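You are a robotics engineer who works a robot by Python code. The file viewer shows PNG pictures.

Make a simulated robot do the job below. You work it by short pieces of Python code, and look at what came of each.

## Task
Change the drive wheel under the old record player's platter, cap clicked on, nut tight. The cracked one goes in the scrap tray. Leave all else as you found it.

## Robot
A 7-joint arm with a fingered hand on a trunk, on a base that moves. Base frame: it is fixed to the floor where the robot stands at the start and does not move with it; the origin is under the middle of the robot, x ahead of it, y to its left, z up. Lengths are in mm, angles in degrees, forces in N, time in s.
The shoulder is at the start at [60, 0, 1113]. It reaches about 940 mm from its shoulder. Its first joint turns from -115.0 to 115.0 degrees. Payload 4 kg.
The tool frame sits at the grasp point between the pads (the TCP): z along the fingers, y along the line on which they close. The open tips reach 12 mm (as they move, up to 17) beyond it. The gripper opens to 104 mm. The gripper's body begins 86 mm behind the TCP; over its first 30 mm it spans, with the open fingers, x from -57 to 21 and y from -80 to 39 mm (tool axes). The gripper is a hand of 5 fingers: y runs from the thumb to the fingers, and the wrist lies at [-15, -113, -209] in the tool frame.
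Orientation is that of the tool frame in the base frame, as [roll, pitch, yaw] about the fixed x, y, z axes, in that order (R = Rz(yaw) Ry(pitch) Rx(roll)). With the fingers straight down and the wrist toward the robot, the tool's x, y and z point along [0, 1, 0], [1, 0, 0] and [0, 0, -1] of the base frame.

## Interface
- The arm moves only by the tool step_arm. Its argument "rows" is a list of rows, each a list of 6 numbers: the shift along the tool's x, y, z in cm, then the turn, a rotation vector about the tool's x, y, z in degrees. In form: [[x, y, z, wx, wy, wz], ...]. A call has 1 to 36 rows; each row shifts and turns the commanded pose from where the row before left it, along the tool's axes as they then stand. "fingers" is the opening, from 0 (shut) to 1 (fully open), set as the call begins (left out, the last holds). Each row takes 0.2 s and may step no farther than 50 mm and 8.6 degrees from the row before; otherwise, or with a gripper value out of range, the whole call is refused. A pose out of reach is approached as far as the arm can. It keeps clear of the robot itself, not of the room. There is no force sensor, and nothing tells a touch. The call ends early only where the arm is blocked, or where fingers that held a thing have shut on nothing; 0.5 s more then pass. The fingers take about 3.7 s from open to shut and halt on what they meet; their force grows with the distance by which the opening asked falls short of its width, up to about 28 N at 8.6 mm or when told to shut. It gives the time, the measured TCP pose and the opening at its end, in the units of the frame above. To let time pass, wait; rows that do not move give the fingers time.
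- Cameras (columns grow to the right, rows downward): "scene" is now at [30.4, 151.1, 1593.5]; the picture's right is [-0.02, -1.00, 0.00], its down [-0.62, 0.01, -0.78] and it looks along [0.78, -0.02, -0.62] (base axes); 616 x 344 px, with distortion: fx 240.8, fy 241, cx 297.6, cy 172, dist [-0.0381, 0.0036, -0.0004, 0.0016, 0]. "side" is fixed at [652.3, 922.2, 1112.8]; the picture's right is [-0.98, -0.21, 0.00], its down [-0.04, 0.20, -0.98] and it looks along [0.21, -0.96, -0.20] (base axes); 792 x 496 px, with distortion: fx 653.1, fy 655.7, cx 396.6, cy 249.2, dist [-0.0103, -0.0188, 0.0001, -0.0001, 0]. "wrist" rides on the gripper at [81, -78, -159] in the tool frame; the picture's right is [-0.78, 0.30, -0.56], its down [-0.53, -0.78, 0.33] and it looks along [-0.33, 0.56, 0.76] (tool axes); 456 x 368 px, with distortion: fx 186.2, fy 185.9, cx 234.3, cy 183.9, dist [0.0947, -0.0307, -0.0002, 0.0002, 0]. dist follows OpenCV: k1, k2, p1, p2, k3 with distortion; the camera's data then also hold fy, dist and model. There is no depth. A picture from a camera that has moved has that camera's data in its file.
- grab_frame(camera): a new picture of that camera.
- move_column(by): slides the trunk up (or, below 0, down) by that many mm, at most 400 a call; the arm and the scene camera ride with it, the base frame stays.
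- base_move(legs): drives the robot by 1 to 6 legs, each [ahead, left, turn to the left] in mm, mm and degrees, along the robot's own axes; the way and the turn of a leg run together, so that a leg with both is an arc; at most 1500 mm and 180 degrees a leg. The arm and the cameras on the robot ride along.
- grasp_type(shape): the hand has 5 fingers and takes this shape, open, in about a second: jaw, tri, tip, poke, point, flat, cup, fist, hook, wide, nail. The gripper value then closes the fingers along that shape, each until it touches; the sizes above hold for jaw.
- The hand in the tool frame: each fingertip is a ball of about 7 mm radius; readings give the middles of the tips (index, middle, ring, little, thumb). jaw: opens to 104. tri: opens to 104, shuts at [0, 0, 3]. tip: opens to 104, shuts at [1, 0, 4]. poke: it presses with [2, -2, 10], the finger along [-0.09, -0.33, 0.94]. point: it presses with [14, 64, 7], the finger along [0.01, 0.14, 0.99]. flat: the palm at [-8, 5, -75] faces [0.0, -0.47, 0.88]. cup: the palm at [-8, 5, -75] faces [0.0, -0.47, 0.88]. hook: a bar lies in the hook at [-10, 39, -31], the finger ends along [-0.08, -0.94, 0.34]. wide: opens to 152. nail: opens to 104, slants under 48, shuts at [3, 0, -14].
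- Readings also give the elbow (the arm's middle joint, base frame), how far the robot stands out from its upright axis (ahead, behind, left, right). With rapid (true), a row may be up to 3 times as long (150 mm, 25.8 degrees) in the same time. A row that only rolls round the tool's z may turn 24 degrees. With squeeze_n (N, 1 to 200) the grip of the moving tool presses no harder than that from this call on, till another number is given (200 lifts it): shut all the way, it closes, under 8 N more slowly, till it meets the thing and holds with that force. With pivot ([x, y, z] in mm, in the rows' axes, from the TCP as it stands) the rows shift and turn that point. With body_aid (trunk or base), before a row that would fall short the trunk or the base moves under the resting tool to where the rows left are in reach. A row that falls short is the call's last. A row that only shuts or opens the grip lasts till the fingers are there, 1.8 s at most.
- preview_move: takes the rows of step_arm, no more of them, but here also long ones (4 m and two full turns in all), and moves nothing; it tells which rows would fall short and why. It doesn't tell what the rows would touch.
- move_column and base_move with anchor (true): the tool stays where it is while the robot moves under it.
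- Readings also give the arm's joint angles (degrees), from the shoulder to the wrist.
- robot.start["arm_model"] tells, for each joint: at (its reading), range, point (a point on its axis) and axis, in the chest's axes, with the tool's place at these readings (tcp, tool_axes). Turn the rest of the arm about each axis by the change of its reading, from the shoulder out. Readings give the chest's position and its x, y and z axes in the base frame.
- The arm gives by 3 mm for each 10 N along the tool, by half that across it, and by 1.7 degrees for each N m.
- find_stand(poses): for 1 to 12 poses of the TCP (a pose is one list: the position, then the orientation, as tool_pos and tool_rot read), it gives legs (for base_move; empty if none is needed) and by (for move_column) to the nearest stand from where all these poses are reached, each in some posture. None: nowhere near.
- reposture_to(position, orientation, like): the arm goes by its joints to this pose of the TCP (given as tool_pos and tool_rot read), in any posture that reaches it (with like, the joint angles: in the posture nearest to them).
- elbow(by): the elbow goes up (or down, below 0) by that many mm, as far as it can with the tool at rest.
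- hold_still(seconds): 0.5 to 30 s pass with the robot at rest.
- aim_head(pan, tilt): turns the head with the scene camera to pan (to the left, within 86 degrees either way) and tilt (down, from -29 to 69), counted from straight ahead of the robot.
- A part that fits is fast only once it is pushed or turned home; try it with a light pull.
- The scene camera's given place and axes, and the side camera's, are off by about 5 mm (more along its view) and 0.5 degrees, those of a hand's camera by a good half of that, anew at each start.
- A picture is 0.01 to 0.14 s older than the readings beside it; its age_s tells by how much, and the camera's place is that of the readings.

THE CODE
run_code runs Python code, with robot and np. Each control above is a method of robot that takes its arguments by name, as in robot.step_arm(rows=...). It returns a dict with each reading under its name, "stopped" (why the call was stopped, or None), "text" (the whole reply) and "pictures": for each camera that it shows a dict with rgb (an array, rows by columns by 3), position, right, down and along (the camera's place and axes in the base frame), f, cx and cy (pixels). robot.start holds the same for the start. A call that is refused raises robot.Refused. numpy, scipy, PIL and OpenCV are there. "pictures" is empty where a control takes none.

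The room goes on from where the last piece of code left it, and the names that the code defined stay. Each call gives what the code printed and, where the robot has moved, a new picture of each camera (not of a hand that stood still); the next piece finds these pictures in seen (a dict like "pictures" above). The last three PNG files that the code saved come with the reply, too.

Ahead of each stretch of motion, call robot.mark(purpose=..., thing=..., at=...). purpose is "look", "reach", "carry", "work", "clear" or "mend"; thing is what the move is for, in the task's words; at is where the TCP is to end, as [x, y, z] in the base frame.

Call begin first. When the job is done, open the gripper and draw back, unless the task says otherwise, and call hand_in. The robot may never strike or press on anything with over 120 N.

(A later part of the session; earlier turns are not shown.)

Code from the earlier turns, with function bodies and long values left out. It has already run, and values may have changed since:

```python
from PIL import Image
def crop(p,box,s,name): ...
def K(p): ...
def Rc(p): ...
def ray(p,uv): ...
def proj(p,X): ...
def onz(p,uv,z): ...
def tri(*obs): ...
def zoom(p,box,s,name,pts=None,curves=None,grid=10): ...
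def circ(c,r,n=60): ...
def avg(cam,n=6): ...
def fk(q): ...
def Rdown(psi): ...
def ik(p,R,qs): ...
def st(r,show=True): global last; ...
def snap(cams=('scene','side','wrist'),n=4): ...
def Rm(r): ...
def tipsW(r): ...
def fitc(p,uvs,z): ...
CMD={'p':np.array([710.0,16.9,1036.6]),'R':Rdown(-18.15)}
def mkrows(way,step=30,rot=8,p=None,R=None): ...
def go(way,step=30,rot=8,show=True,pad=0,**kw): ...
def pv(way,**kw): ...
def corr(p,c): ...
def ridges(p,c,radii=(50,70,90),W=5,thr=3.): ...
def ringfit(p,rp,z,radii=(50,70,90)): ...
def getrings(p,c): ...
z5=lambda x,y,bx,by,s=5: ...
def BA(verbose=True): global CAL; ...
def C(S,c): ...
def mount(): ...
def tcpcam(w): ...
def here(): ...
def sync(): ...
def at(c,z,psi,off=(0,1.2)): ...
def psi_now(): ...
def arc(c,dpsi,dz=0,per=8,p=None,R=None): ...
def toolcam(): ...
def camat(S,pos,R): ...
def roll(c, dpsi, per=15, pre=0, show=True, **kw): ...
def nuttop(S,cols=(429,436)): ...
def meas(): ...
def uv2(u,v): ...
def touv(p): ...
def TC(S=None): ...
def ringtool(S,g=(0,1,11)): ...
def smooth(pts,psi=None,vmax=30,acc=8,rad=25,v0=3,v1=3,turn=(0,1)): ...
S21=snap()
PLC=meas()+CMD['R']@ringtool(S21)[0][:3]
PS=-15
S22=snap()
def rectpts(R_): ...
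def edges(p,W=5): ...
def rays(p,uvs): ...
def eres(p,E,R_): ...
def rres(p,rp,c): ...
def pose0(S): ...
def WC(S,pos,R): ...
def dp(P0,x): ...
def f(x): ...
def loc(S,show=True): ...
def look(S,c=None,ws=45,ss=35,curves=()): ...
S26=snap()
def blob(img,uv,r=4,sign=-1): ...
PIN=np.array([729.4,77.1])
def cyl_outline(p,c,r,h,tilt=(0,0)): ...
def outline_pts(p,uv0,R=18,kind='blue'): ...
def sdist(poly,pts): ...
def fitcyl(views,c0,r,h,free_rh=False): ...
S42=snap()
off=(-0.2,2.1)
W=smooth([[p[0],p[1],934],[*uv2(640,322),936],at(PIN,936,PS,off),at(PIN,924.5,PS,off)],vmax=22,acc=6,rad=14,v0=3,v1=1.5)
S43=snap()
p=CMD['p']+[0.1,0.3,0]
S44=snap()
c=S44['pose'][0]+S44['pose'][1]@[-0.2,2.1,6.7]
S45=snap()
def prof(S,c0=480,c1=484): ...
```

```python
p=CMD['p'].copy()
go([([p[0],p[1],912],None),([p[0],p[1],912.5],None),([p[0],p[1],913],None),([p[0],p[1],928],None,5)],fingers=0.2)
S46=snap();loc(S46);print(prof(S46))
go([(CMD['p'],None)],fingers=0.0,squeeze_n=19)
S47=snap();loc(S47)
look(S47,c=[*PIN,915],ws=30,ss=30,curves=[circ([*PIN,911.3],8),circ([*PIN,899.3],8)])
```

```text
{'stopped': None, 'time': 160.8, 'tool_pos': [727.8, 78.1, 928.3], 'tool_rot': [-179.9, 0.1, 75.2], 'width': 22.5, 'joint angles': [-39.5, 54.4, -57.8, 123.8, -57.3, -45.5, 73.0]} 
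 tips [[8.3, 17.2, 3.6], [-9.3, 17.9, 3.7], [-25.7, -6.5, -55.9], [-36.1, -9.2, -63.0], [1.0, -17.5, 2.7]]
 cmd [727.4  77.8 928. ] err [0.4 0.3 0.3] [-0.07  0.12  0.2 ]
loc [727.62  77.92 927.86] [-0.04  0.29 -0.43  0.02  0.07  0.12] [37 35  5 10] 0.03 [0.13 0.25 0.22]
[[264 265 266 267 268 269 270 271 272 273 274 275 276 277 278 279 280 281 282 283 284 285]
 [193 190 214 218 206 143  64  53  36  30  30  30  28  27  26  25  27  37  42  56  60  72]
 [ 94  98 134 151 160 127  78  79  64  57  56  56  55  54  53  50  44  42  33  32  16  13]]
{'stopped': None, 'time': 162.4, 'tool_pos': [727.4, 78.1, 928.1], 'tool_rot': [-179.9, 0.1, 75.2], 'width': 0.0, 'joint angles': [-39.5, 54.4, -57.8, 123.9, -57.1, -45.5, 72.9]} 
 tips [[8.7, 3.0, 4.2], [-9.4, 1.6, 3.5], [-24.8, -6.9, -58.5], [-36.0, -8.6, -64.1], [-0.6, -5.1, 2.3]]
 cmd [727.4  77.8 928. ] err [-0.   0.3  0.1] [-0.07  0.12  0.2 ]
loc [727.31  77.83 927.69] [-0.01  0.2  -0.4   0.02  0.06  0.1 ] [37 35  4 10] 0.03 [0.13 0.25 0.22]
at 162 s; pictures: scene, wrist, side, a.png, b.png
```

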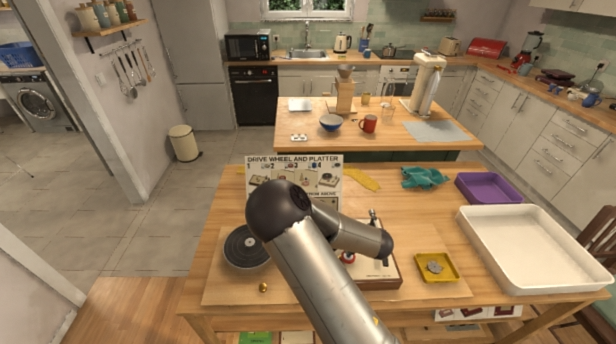

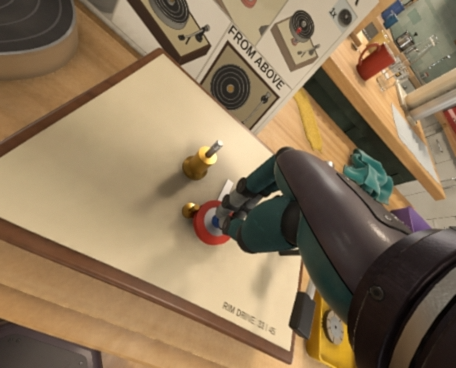

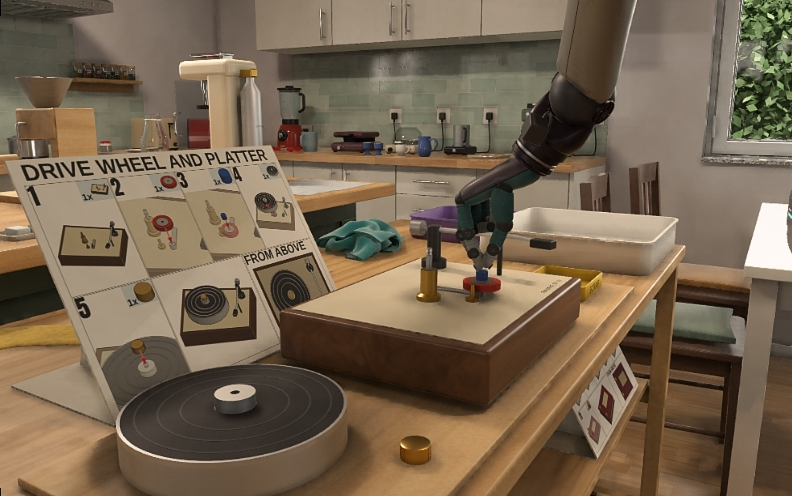

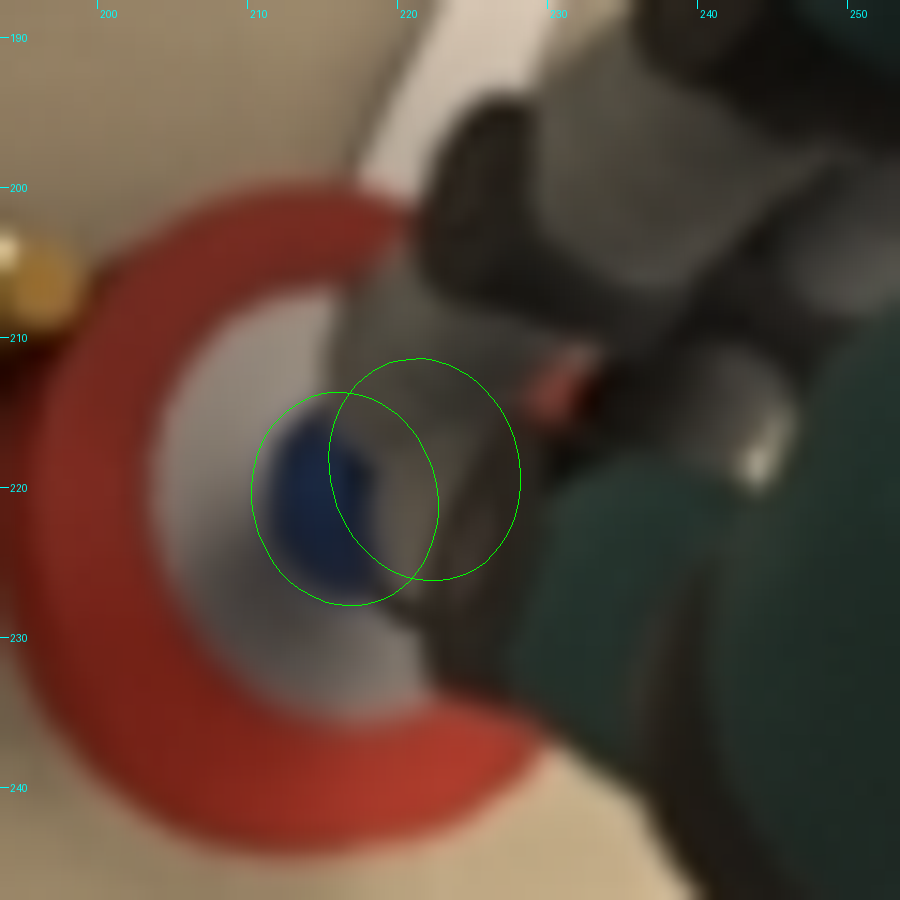

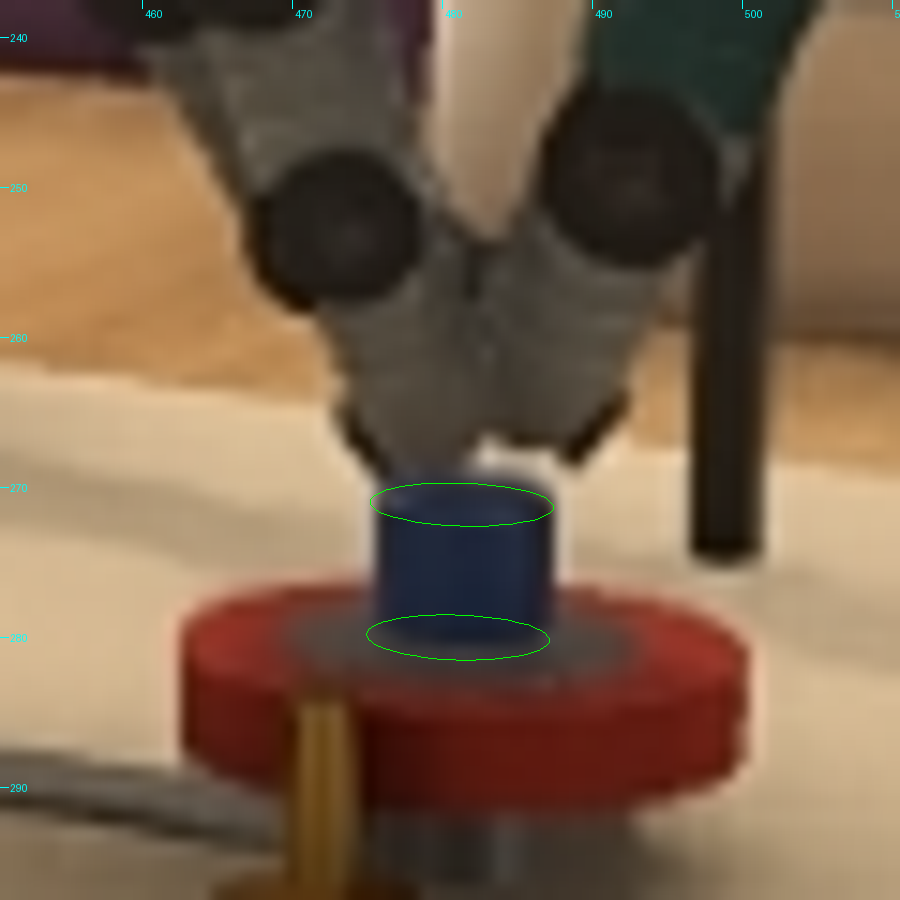

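```python
q=at(PIN,925.5,PS,(0,-1.5))
go([(q,None,2.5),([q[0],q[1],914.5],None,1.6)],pad=1)
S48=snap();loc(S48);print(prof(S48))
look(S48,c=[*PIN,912],ws=30,ss=30,curves=[circ([*PIN,911.3],8),circ([*PIN,899.3],8)])
```

```text
{'stopped': None, 'time': 164.5, 'tool_pos': [728.5, 77.3, 919.9], 'tool_rot': [-179.9, 0.2, 75.2], 'width': 0.0, 'joint angles': [-38.7, 55.9, -56.7, 123.0, -55.8, -45.5, 72.5]} 
 tips [[9.2, -3.0, 2.0], [-10.1, -1.0, 1.2], [-25.0, -5.5, -65.4], [-38.0, -5.2, -70.8], [-1.3, -4.9, 2.0]]
 cmd [730.8  76.7 914.5] err [-2.3  0.6  5.4] [-0.17  0.15  0.2 ]
loc [728.96  76.93 920.33] [ 0.   -0.13 -0.08 -0.    0.04  0.09] [36 34  6  8] 0.03 [0.12 0.23 0.21]
[[264 265 266 267 268 269 270 271 272 273 274 275 276 277 278 279 280 281 282 283 284 285]
 [ 74  72  72  74  75  74  74  74  73  59  31  24  24  23  22  22  22  36  67  77  89  94]
 [ 59  56  55  57  57  56  56  55  57  53  38  41  46  47  47  48  44  47  60  44  34  26]]
at 165 s; pictures: scene, wrist, side, a.png, b.png
```

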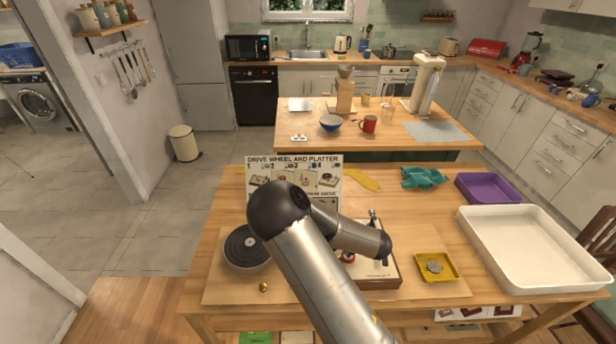

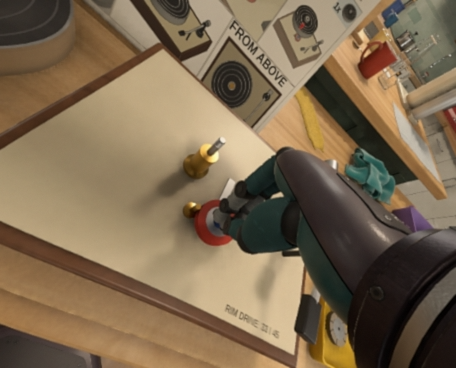

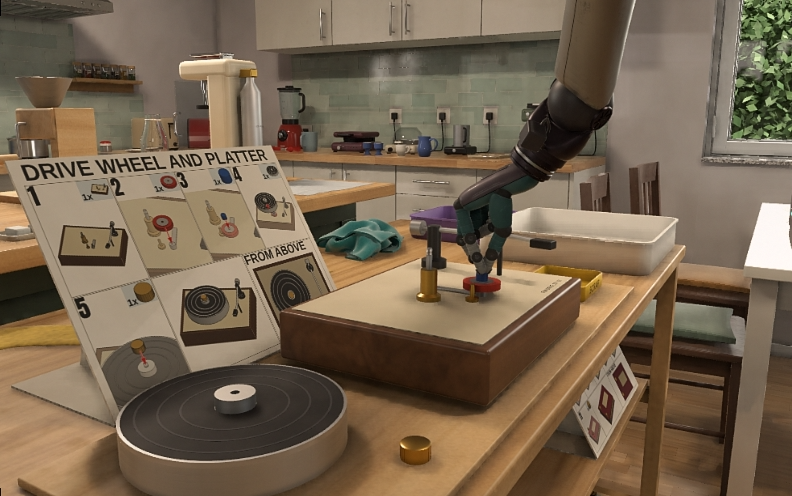

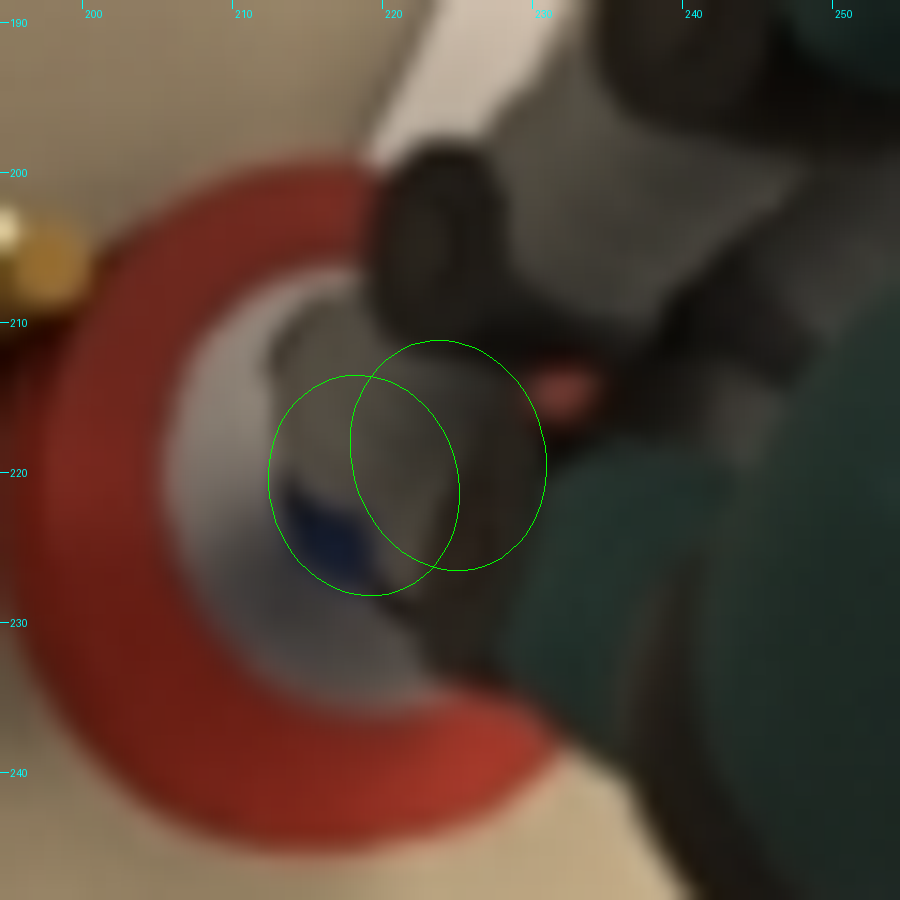

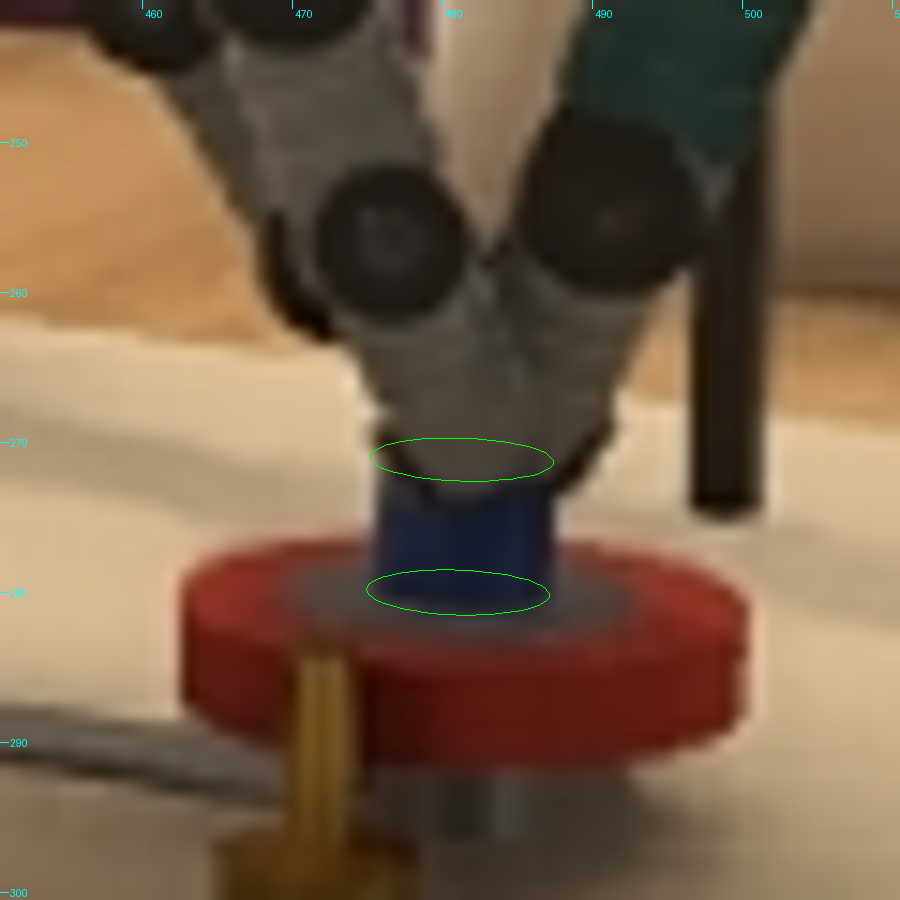

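```python
q=CMD['p']
go([([q[0]-1,q[1]+.2,925],None,3.5)],show=False)
go([(at(PIN,924.5,PS,(0,1.8)),None)],fingers=0.24,pad=4)
S49=snap();loc(S49);print(prof(S22));print(prof(S46));print(prof(S49))
look(S49,c=[*PIN,908],ws=30,ss=30,curves=[circ([*PIN,911.3],8),circ([*PIN,899.3],8)])
ims=[zoom(S['side'],(466,260,496,296),14,'t.png') for S in (S22,S46,S49)]
Image.fromarray(np.hstack([np.array(i) for i in ims])).save('t.png')
```

```text
{'stopped': None, 'time': 167.4, 'tool_pos': [726.3, 77.3, 924.8], 'tool_rot': [-179.9, 0.1, 75.2], 'width': 25.9, 'joint angles': [-38.9, 54.7, -57.1, 123.8, -56.4, -45.5, 72.2]} 
 tips [[8.8, 19.6, 4.5], [-7.7, 19.0, 3.6], [-25.3, -6.9, -56.2], [-36.3, -7.7, -62.0], [0.3, -20.5, 3.3]]
 cmd [727.7  77.6 924.5] err [-1.4 -0.3  0.3] [-0.07  0.12  0.2 ]
loc [727.06  77.38 924.37] [-0.23  0.05 -0.02  0.    0.07  0.1 ] [37 35  7  9] 0.03 [0.12 0.23 0.21]
[[264 265 266 267 268 269 270 271 272 273 274 275 276 277 278 279 280 281 282 283 284 285]
 [192 190 215 220 216 210 116  60  50  34  28  27  26  25  22  22  21  26  41  50  55  56]
 [ 93  98 136 149 154 168 108  78  80  65  59  59  58  56  52  50  45  42  44  43  40  36]]
[[264 265 266 267 268 269 270 271 272 273 274 275 276 277 278 279 280 281 282 283 284 285]
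 [193 190 214 218 206 143  64  53  36  30  30  30  28  27  26  25  27  37  42  56  60  72]
 [ 94  98 134 151 160 127  78  79  64  57  56  56  55  54  53  50  44  42  33  32  16  13]]
[[264 265 266 267 268 269 270 271 272 273 274 275 276 277 278 279 280 281 282 283 284 285]
 [192 190 215 220 214 210 116  58  49  34  28  28  28  26  24  22  21  24  35  54  58  70]
 [ 94  98 136 150 152 168 107  76  77  64  57  56  54  52  48  45  41  37  35  34  17  12]]
at 167 s; pictures: scene, wrist, side, a.png, b.png, t.png
```

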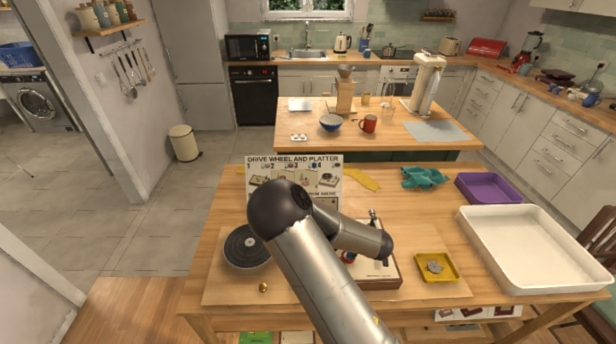

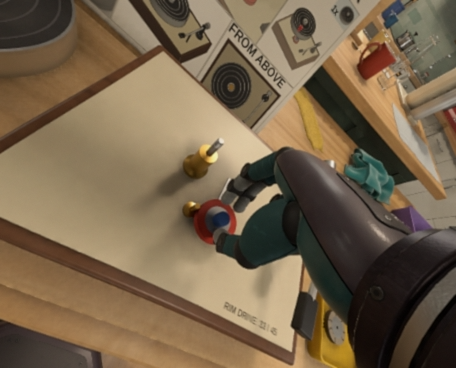

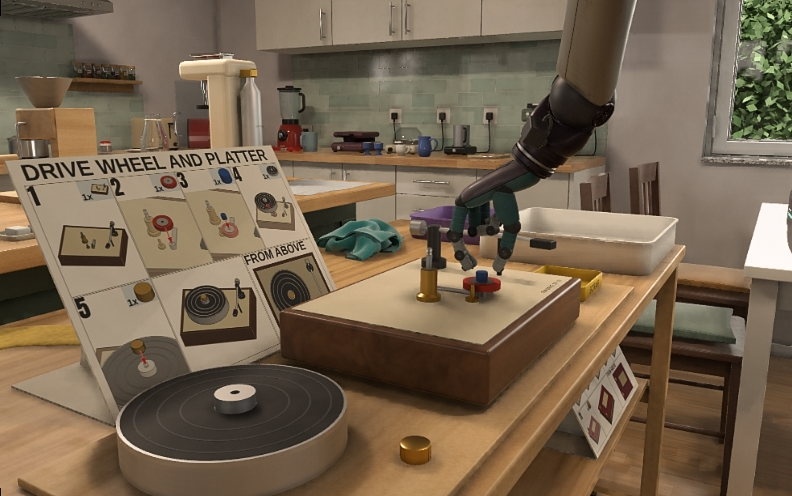

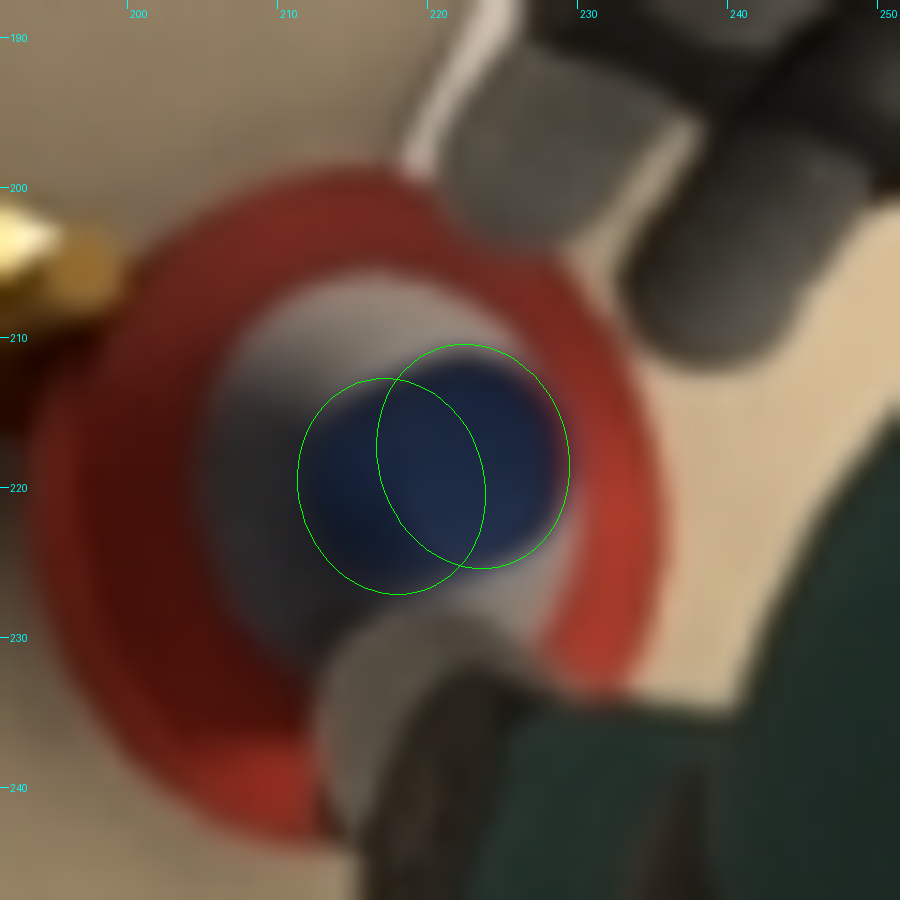

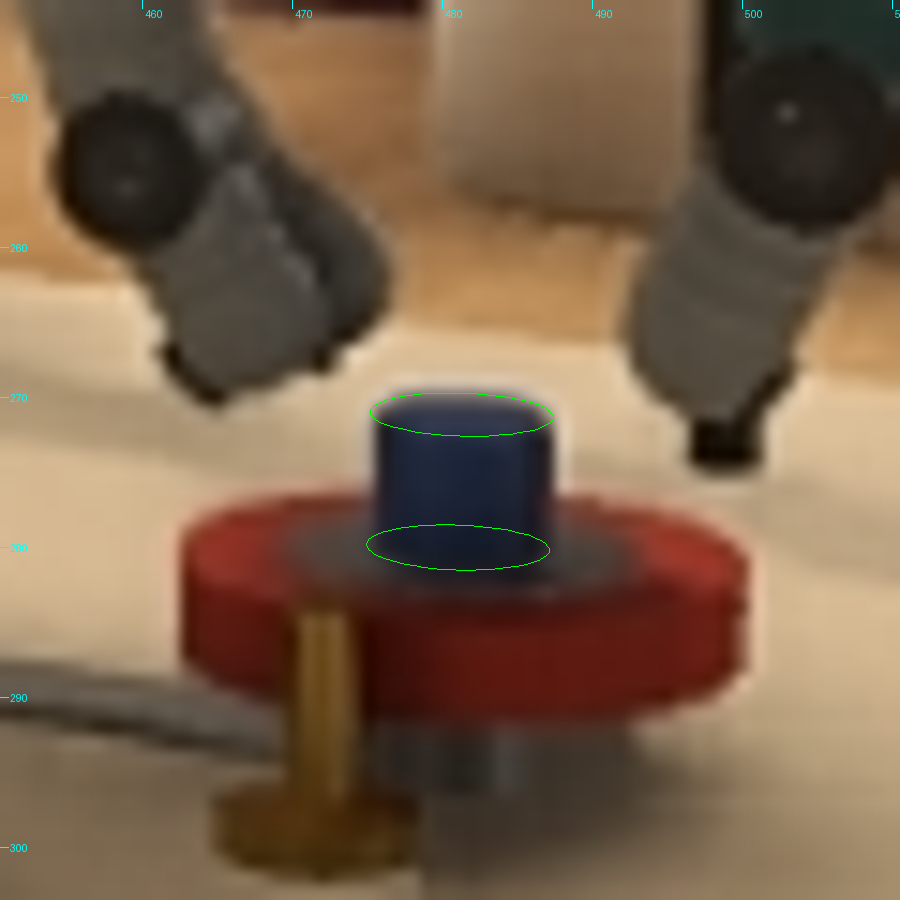

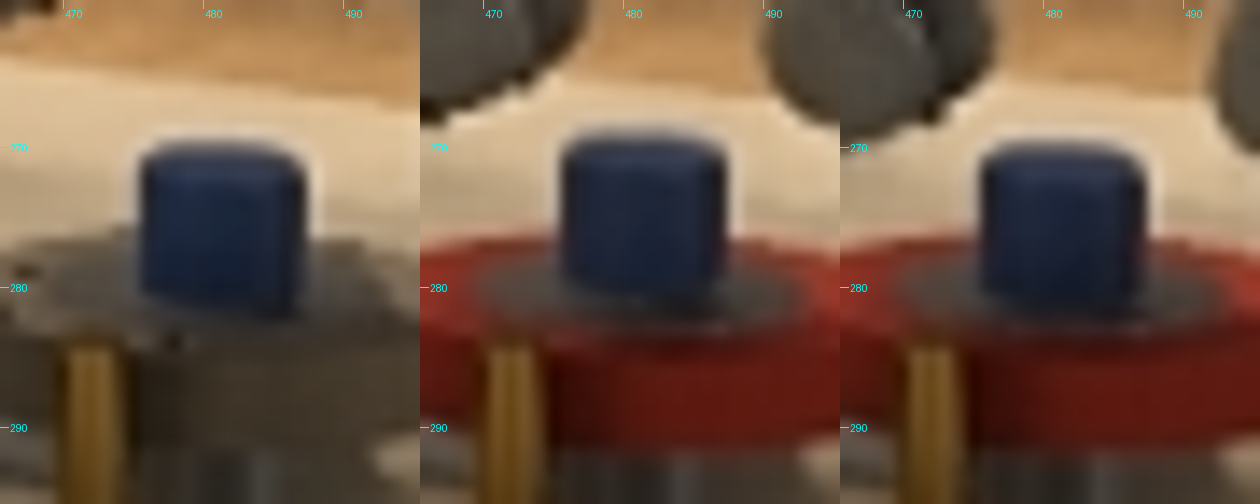

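```python
robot.mark(purpose='work',thing='cap',at=[728,78,914])
go(smooth([at(PIN,912.3,PS,(0,1.6))],vmax=6,acc=4,v1=1.5),fingers=0.19,show=False)
go([(CMD['p'],None)],fingers=0.0,squeeze_n=2)
S50=snap();loc(S50)
go([(CMD['p']+[0,0,1.4],None,0.7)],pad=1)
S51=snap();loc(S51);print(prof(S50));print(prof(S51))
look(S51,c=[*PIN,908],ws=30,ss=30,curves=[circ([*PIN,911.3],8),circ([*PIN,899.3],8)])
```

```text
{'stopped': None, 'time': 169.4, 'tool_pos': [727.2, 77.0, 912.7], 'tool_rot': [-179.9, 0.1, 75.2], 'width': 16.0, 'joint angles': [-38.7, 57.1, -56.4, 123.5, -54.0, -46.6, 71.4]} 
 tips [[8.8, 14.0, 2.7], [-8.8, 14.3, 3.5], [-24.6, -5.7, -60.0], [-37.1, -7.8, -66.2], [-0.2, -14.1, 3.6]]
 cmd [727.9  77.5 912.3] err [-0.7 -0.5  0.4] [-0.07  0.12  0.2 ]
loc [727.56  77.31 912.69] [ 0.74  0.25 -0.07  0.02 -0.    0.15] [36 34  5 10] 0.03 [0.11 0.23 0.2 ]
{'stopped': None, 'time': 170.6, 'tool_pos': [727.0, 77.6, 913.4], 'tool_rot': [-179.9, 0.2, 75.2], 'width': 11.2, 'joint angles': [-38.8, 56.7, -56.6, 123.6, -54.4, -46.5, 71.5]} 
 tips [[9.1, 12.9, 3.6], [-8.8, 13.1, 4.1], [-24.5, -6.0, -59.1], [-36.2, -8.1, -65.2], [1.2, -12.2, 3.3]]
 cmd [727.9  77.5 913.7] err [-0.9  0.1 -0.3] [-0.17  0.15  0.2 ]
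loc [727.36  77.43 914.54] [-0.04 -0.01  0.55 -0.    0.02  0.13] [36 34  7  9] 0.03 [0.11 0.23 0.2 ]
[[264 265 266 267 268 269 270 271 272 273 274 275 276 277 278 279 280 281 282 283 284 285]
 [192 189 215 220 213 200 105  53  43  28  23  22  21  20  19  19  18  22  24  47  46  61]
 [ 93  98 135 151 154 158  90  62  63  52  48  48  47  46  44  44  41  37  28  32  10   8]]
[[264 265 266 267 268 269 270 271 272 273 274 275 276 277 278 279 280 281 282 283 284 285]
 [191 189 216 212 184 168  92  49  39  29  22  23  22  22  20  20  20  22  25  48  50  65]
 [ 93 100 141 150 134 135  82  59  60  54  49  50  49  48  46  44  42  36  27  31  12  10]]
at 171 s; pictures: scene, wrist, side, a.png, b.png
```

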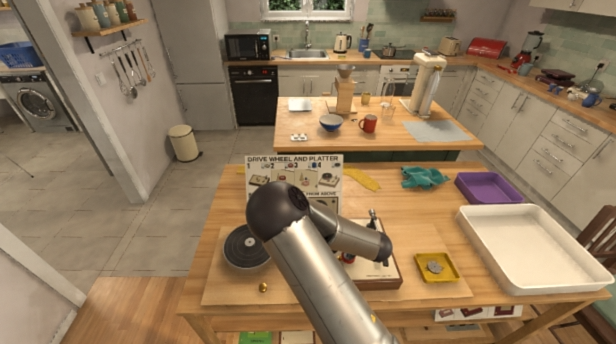

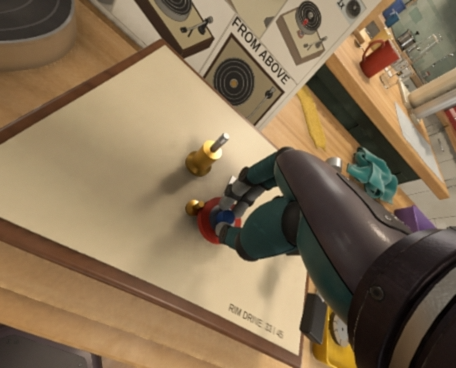

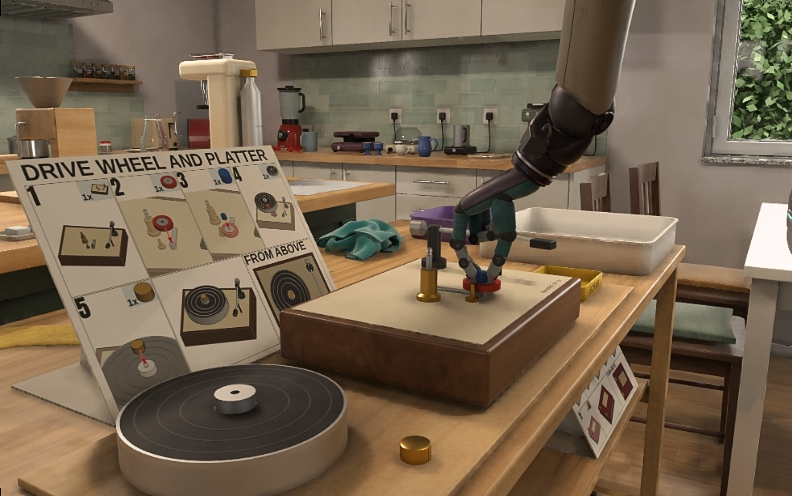

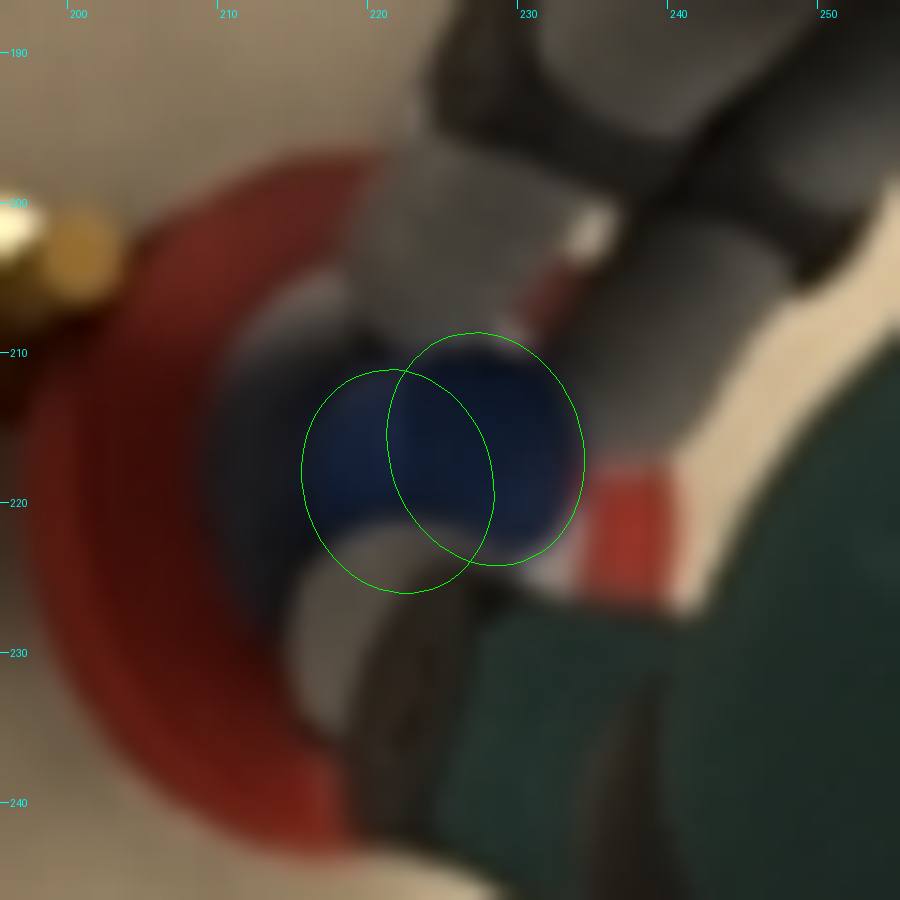

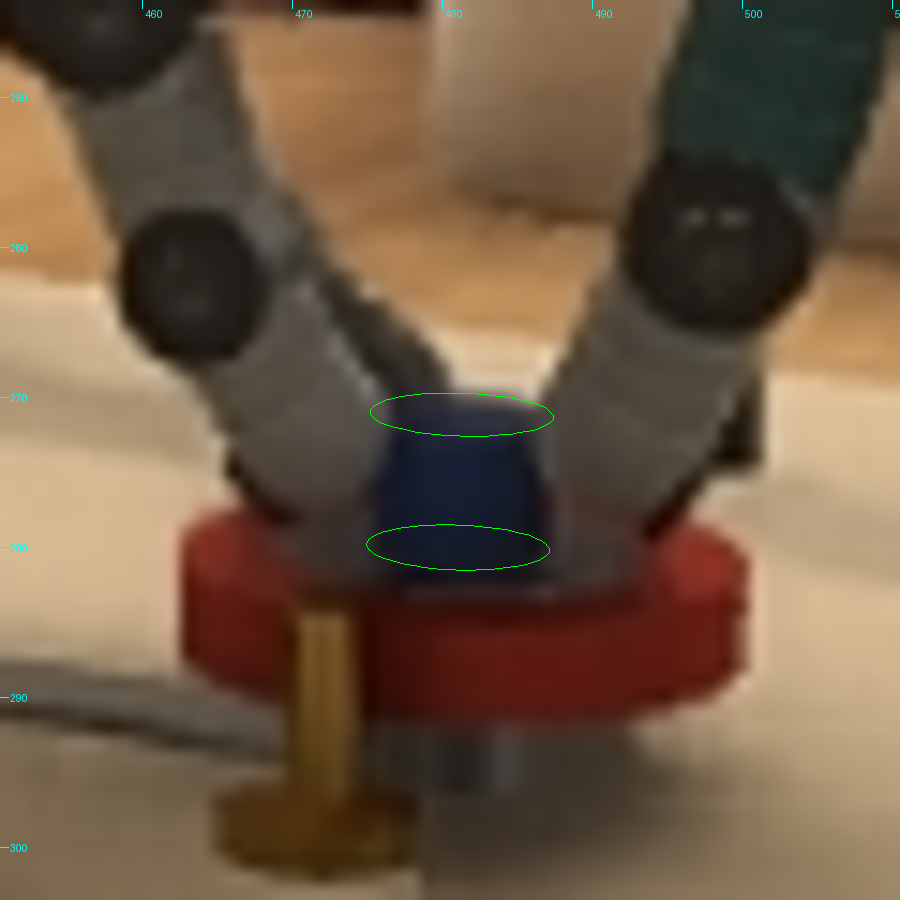

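```python
go([(CMD['p']+[0,0,1.5],None,0.75)])
S52=snap();loc(S52);print(prof(S52,482,485));print(prof(S49,482,485))
look(S52,c=[*PIN,908],ws=30,ss=30,curves=[circ([*PIN,911.3],8),circ([*PIN,899.3],8)])
```

```text
{'stopped': None, 'time': 171.1, 'tool_pos': [727.0, 77.6, 913.3], 'tool_rot': [-179.9, 0.1, 75.2], 'width': 12.3, 'joint angles': [-38.8, 56.7, -56.6, 123.6, -54.4, -46.5, 71.5]} 
 tips [[9.1, 12.9, 3.6], [-8.8, 13.1, 4.1], [-24.5, -6.0, -59.1], [-36.2, -8.1, -65.2], [0.2, -13.4, 1.2]]
 cmd [727.9  77.5 915.2] err [-0.9  0.1 -1.9] [-0.07  0.12  0.2 ]
loc [727.4   77.35 914.49] [-0.01 -0.11  0.61 -0.01  0.04  0.14] [36 34  6  8] 0.03 [0.11 0.23 0.21]
[[264 265 266 267 268 269 270 271 272 273 274 275 276 277 278 279 280 281 282 283 284 285]
 [190 185 212 220 210 207 116  52  43  30  22  22  22  22  21  19  20  22  26  50  52  65]
 [ 92  92 131 150 150 164  99  58  60  52  47  48  47  45  43  40  39  34  27  33  14   9]]
[[264 265 266 267 268 269 270 271 272 273 274 275 276 277 278 279 280 281 282 283 284 285]
 [191 185 213 220 213 212 122  59  50  37  29  28  27  26  24  22  22  25  34  54  58  70]
 [ 92  92 131 149 151 169 112  75  76  64  56  54  52  51  46  44  41  37  33  35  17  12]]
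at 171 s; pictures: scene, wrist, side, a.png, b.png
```

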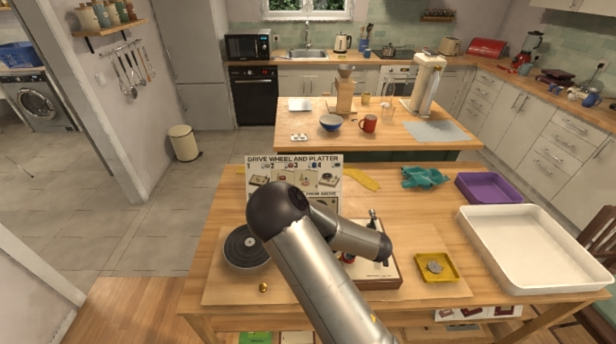

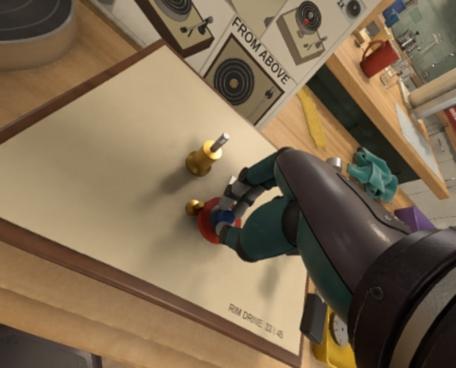

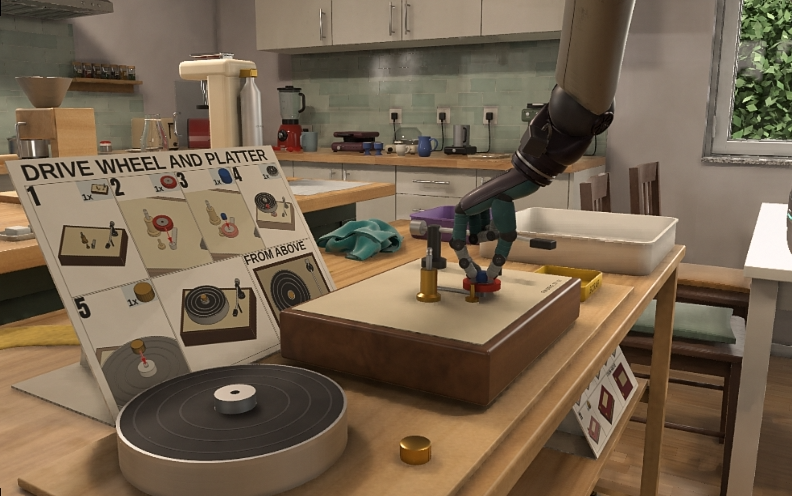

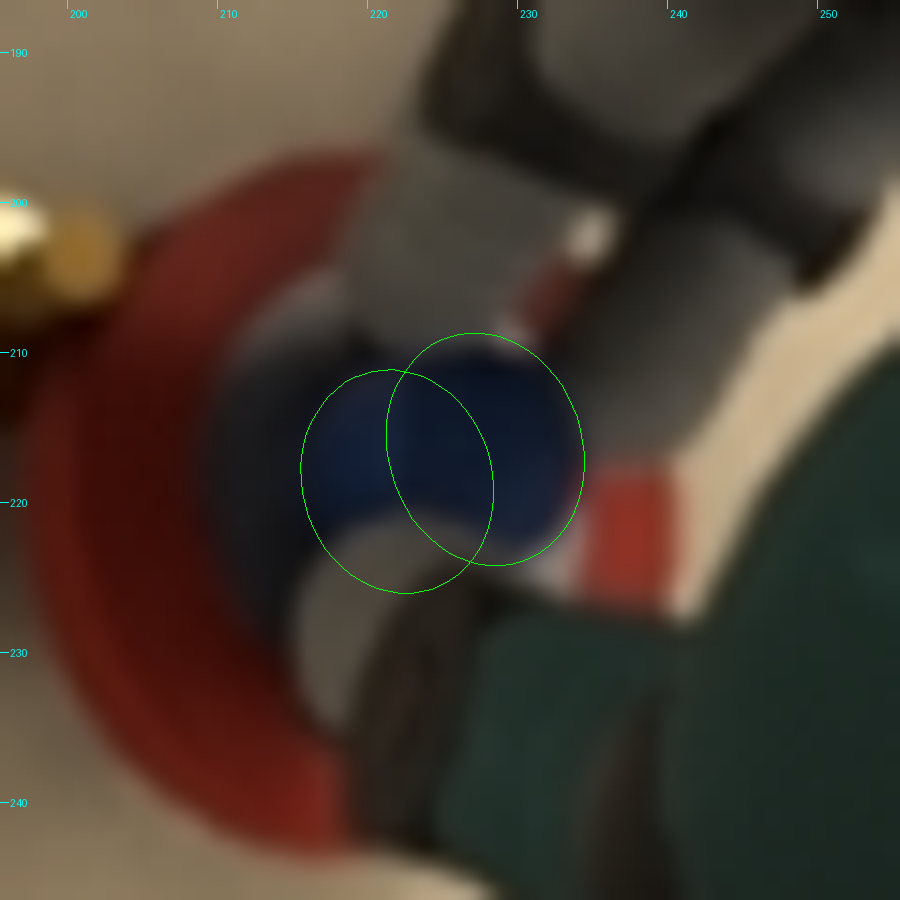

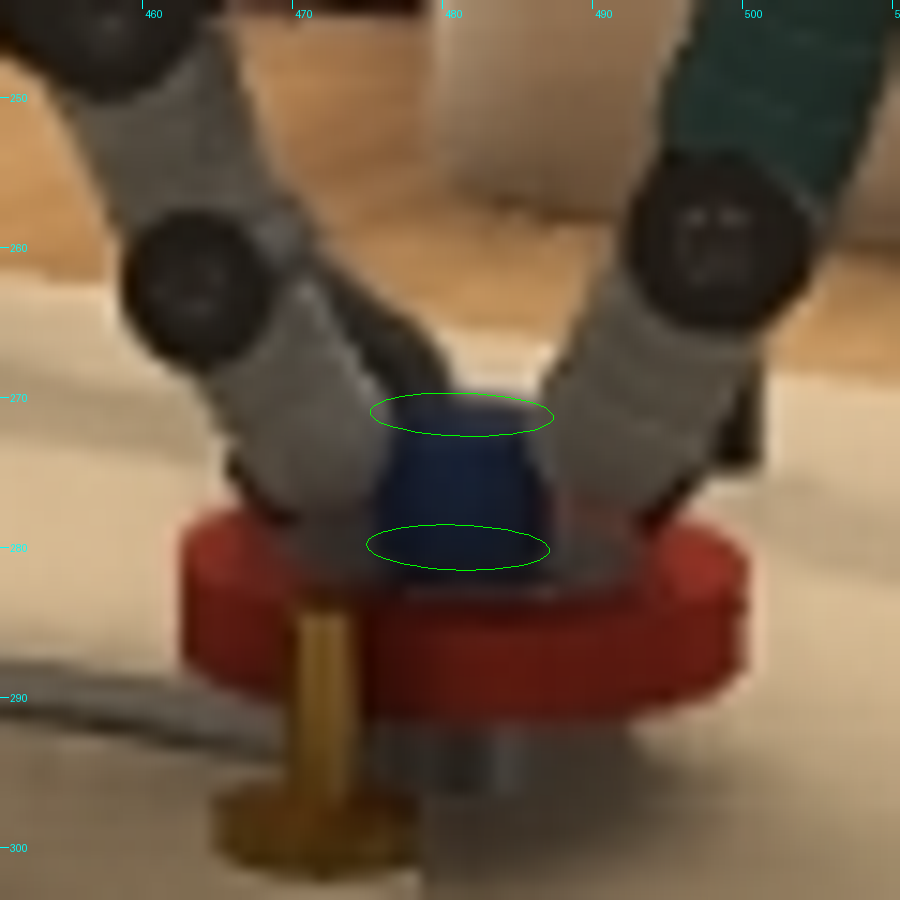

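```python
robot.mark(purpose='clear',thing='cap',at=[728,78,930])
p=CMD['p'].copy()
go([(p,None),(p,None),(p,None),(p+[0,0,4],None)],fingers=0.3,squeeze_n=200,show=False)
robot.mark(purpose='reach',thing='platter',at=[928,392,857])
W=smooth([[p[0],p[1],982],[*uv2(690,430),982],at(PLC,960,12,(0,1.4)),at(PLC,868,12,(0,1.4))],psi=12,vmax=42,acc=9,rad=25,v0=8,v1=2.5,turn=(.2,.85))
pv(W);go(W,fingers=0.53,pad=1)
S53=snap();print(meas(),ringtool(S53,(0,1.4,22)));print(prof(S53));print(prof(S21))
zoom(S53['side'],(405,235,515,315),10,'a.png')
```

```text
every row is in reach
fingertips at the last pose, as now bent (base frame): [[947.0, 406.0, 863.0], [951.0, 389.0, 863.0], [925.0, 367.0, 922.0], [926.0, 356.0, 929.0], [904.0, 388.0, 864.0]]
{'stopped': None, 'time': 177.0, 'tool_pos': [925.4, 393.1, 864.9], 'tool_rot': [-179.8, -0.1, 102.1], 'width': 54.3, 'joint angles': [-56.9, 66.9, -40.1, 84.8, -76.1, -24.6, 104.4]} 
 tips [[9.2, 35.5, 3.8], [-8.7, 35.2, 4.0], [-24.3, -6.3, -55.0], [-36.1, -7.8, -62.2], [-0.2, -36.5, 3.4]]
 cmd [927.9 391.7 868. ] err [-2.5  1.4 -3.1] [0.06 0.22 0.1 ]
[926.18 392.86 865.3 ] (array([-1.29,  2.41, 20.63, -0.02,  0.08]), 122, np.float64(0.32))
[[264 265 266 267 268 269 270 271 272 273 274 275 276 277 278 279 280 281 282 283 284 285]
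 [193 191 216 221 218 211 122  76  69  30  29  30  30  27  24  23  20  34  90 102 138 136]
 [ 93  98 136 150 157 176 130 118 119  70  60  57  55  52  47  44  36  39  72  49  52  41]]
[[264 265 266 267 268 269 270 271 272 273 274 275 276 277 278 279 280 281 282 283 284 285]
 [192 191 216 221 218 212 123  75  69  29  28  29  28  25  23  22  20  34  82  88 121 105]
 [ 94  98 136 150 157 176 130 118 120  71  61  59  56  52  48  45  38  41  75  66  91  74]]
at 177 s; pictures: scene, wrist, side, a.png
```

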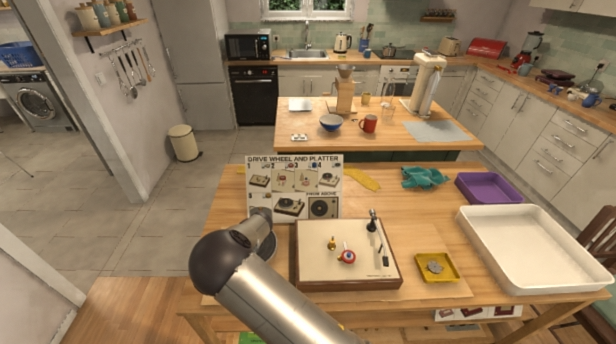

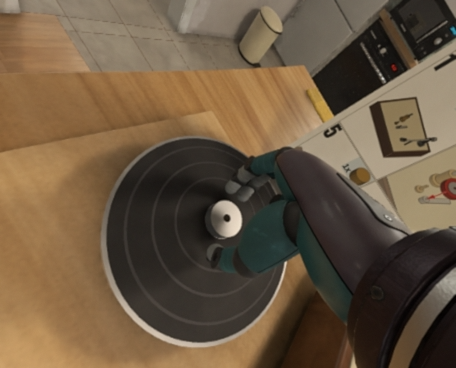

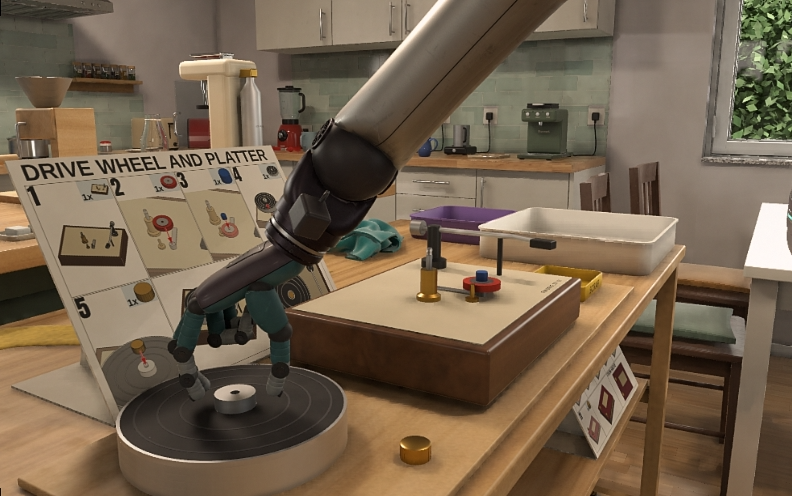

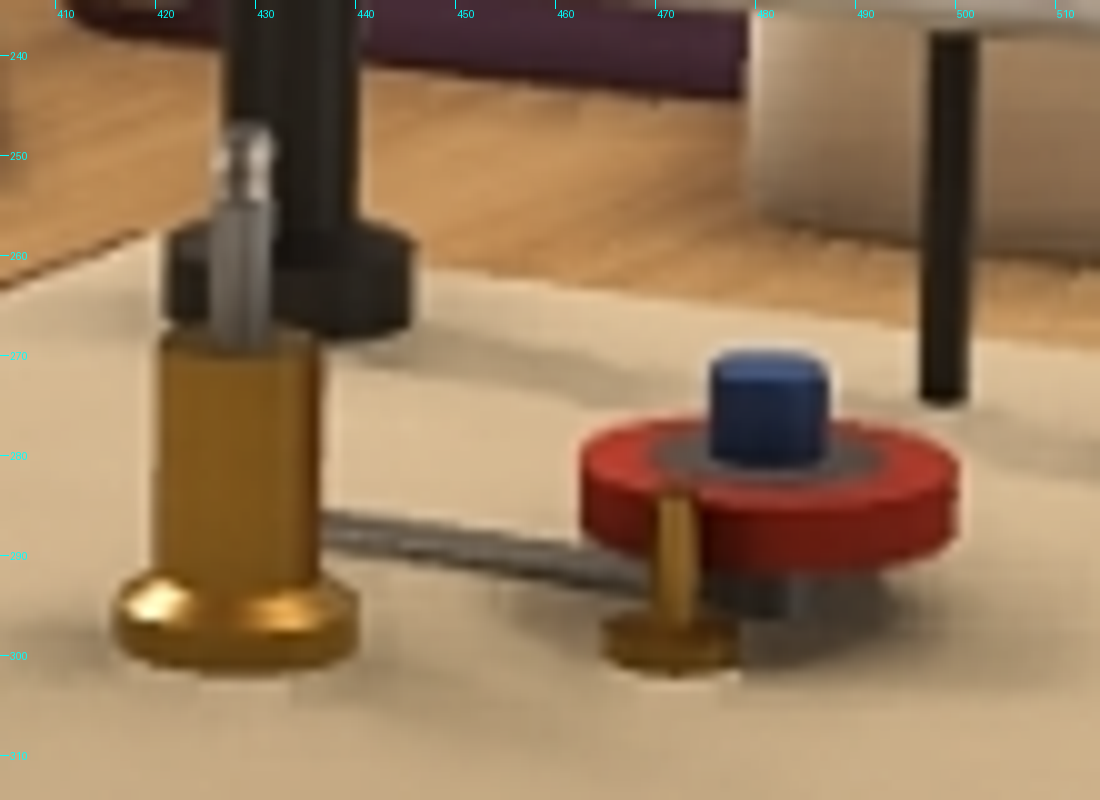

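```python
CMD['p']=PLC-CMD['R']@ringtool(S53,(0,1.4,22))[0][:3]
go(smooth([CMD['p']+CMD['R']@[-0.9,0.8,9.1]],vmax=5,acc=3,v1=1.2),fingers=0.48)
S54=snap();print(ringtool(S54))
```

```text
{'stopped': None, 'time': 177.9, 'tool_pos': [926.3, 393.4, 858.6], 'tool_rot': [-179.8, -0.1, 102.0], 'width': 49.1, 'joint angles': [-56.6, 68.0, -39.7, 84.3, -74.7, -24.4, 103.3]} 
 tips [[8.6, 32.4, 4.3], [-8.6, 32.2, 4.2], [-24.3, -6.3, -55.0], [-36.1, -7.8, -62.2], [-0.3, -32.2, 2.8]]
 cmd [927.6 392.  857.3] err [-1.3  1.4  1.3] [0.06 0.22 0.  ]
(array([-0.91,  1.79, 12.17, -0.12,  0.24]), 126, np.float64(0.44))
at 178 s; pictures: scene, wrist, side
```

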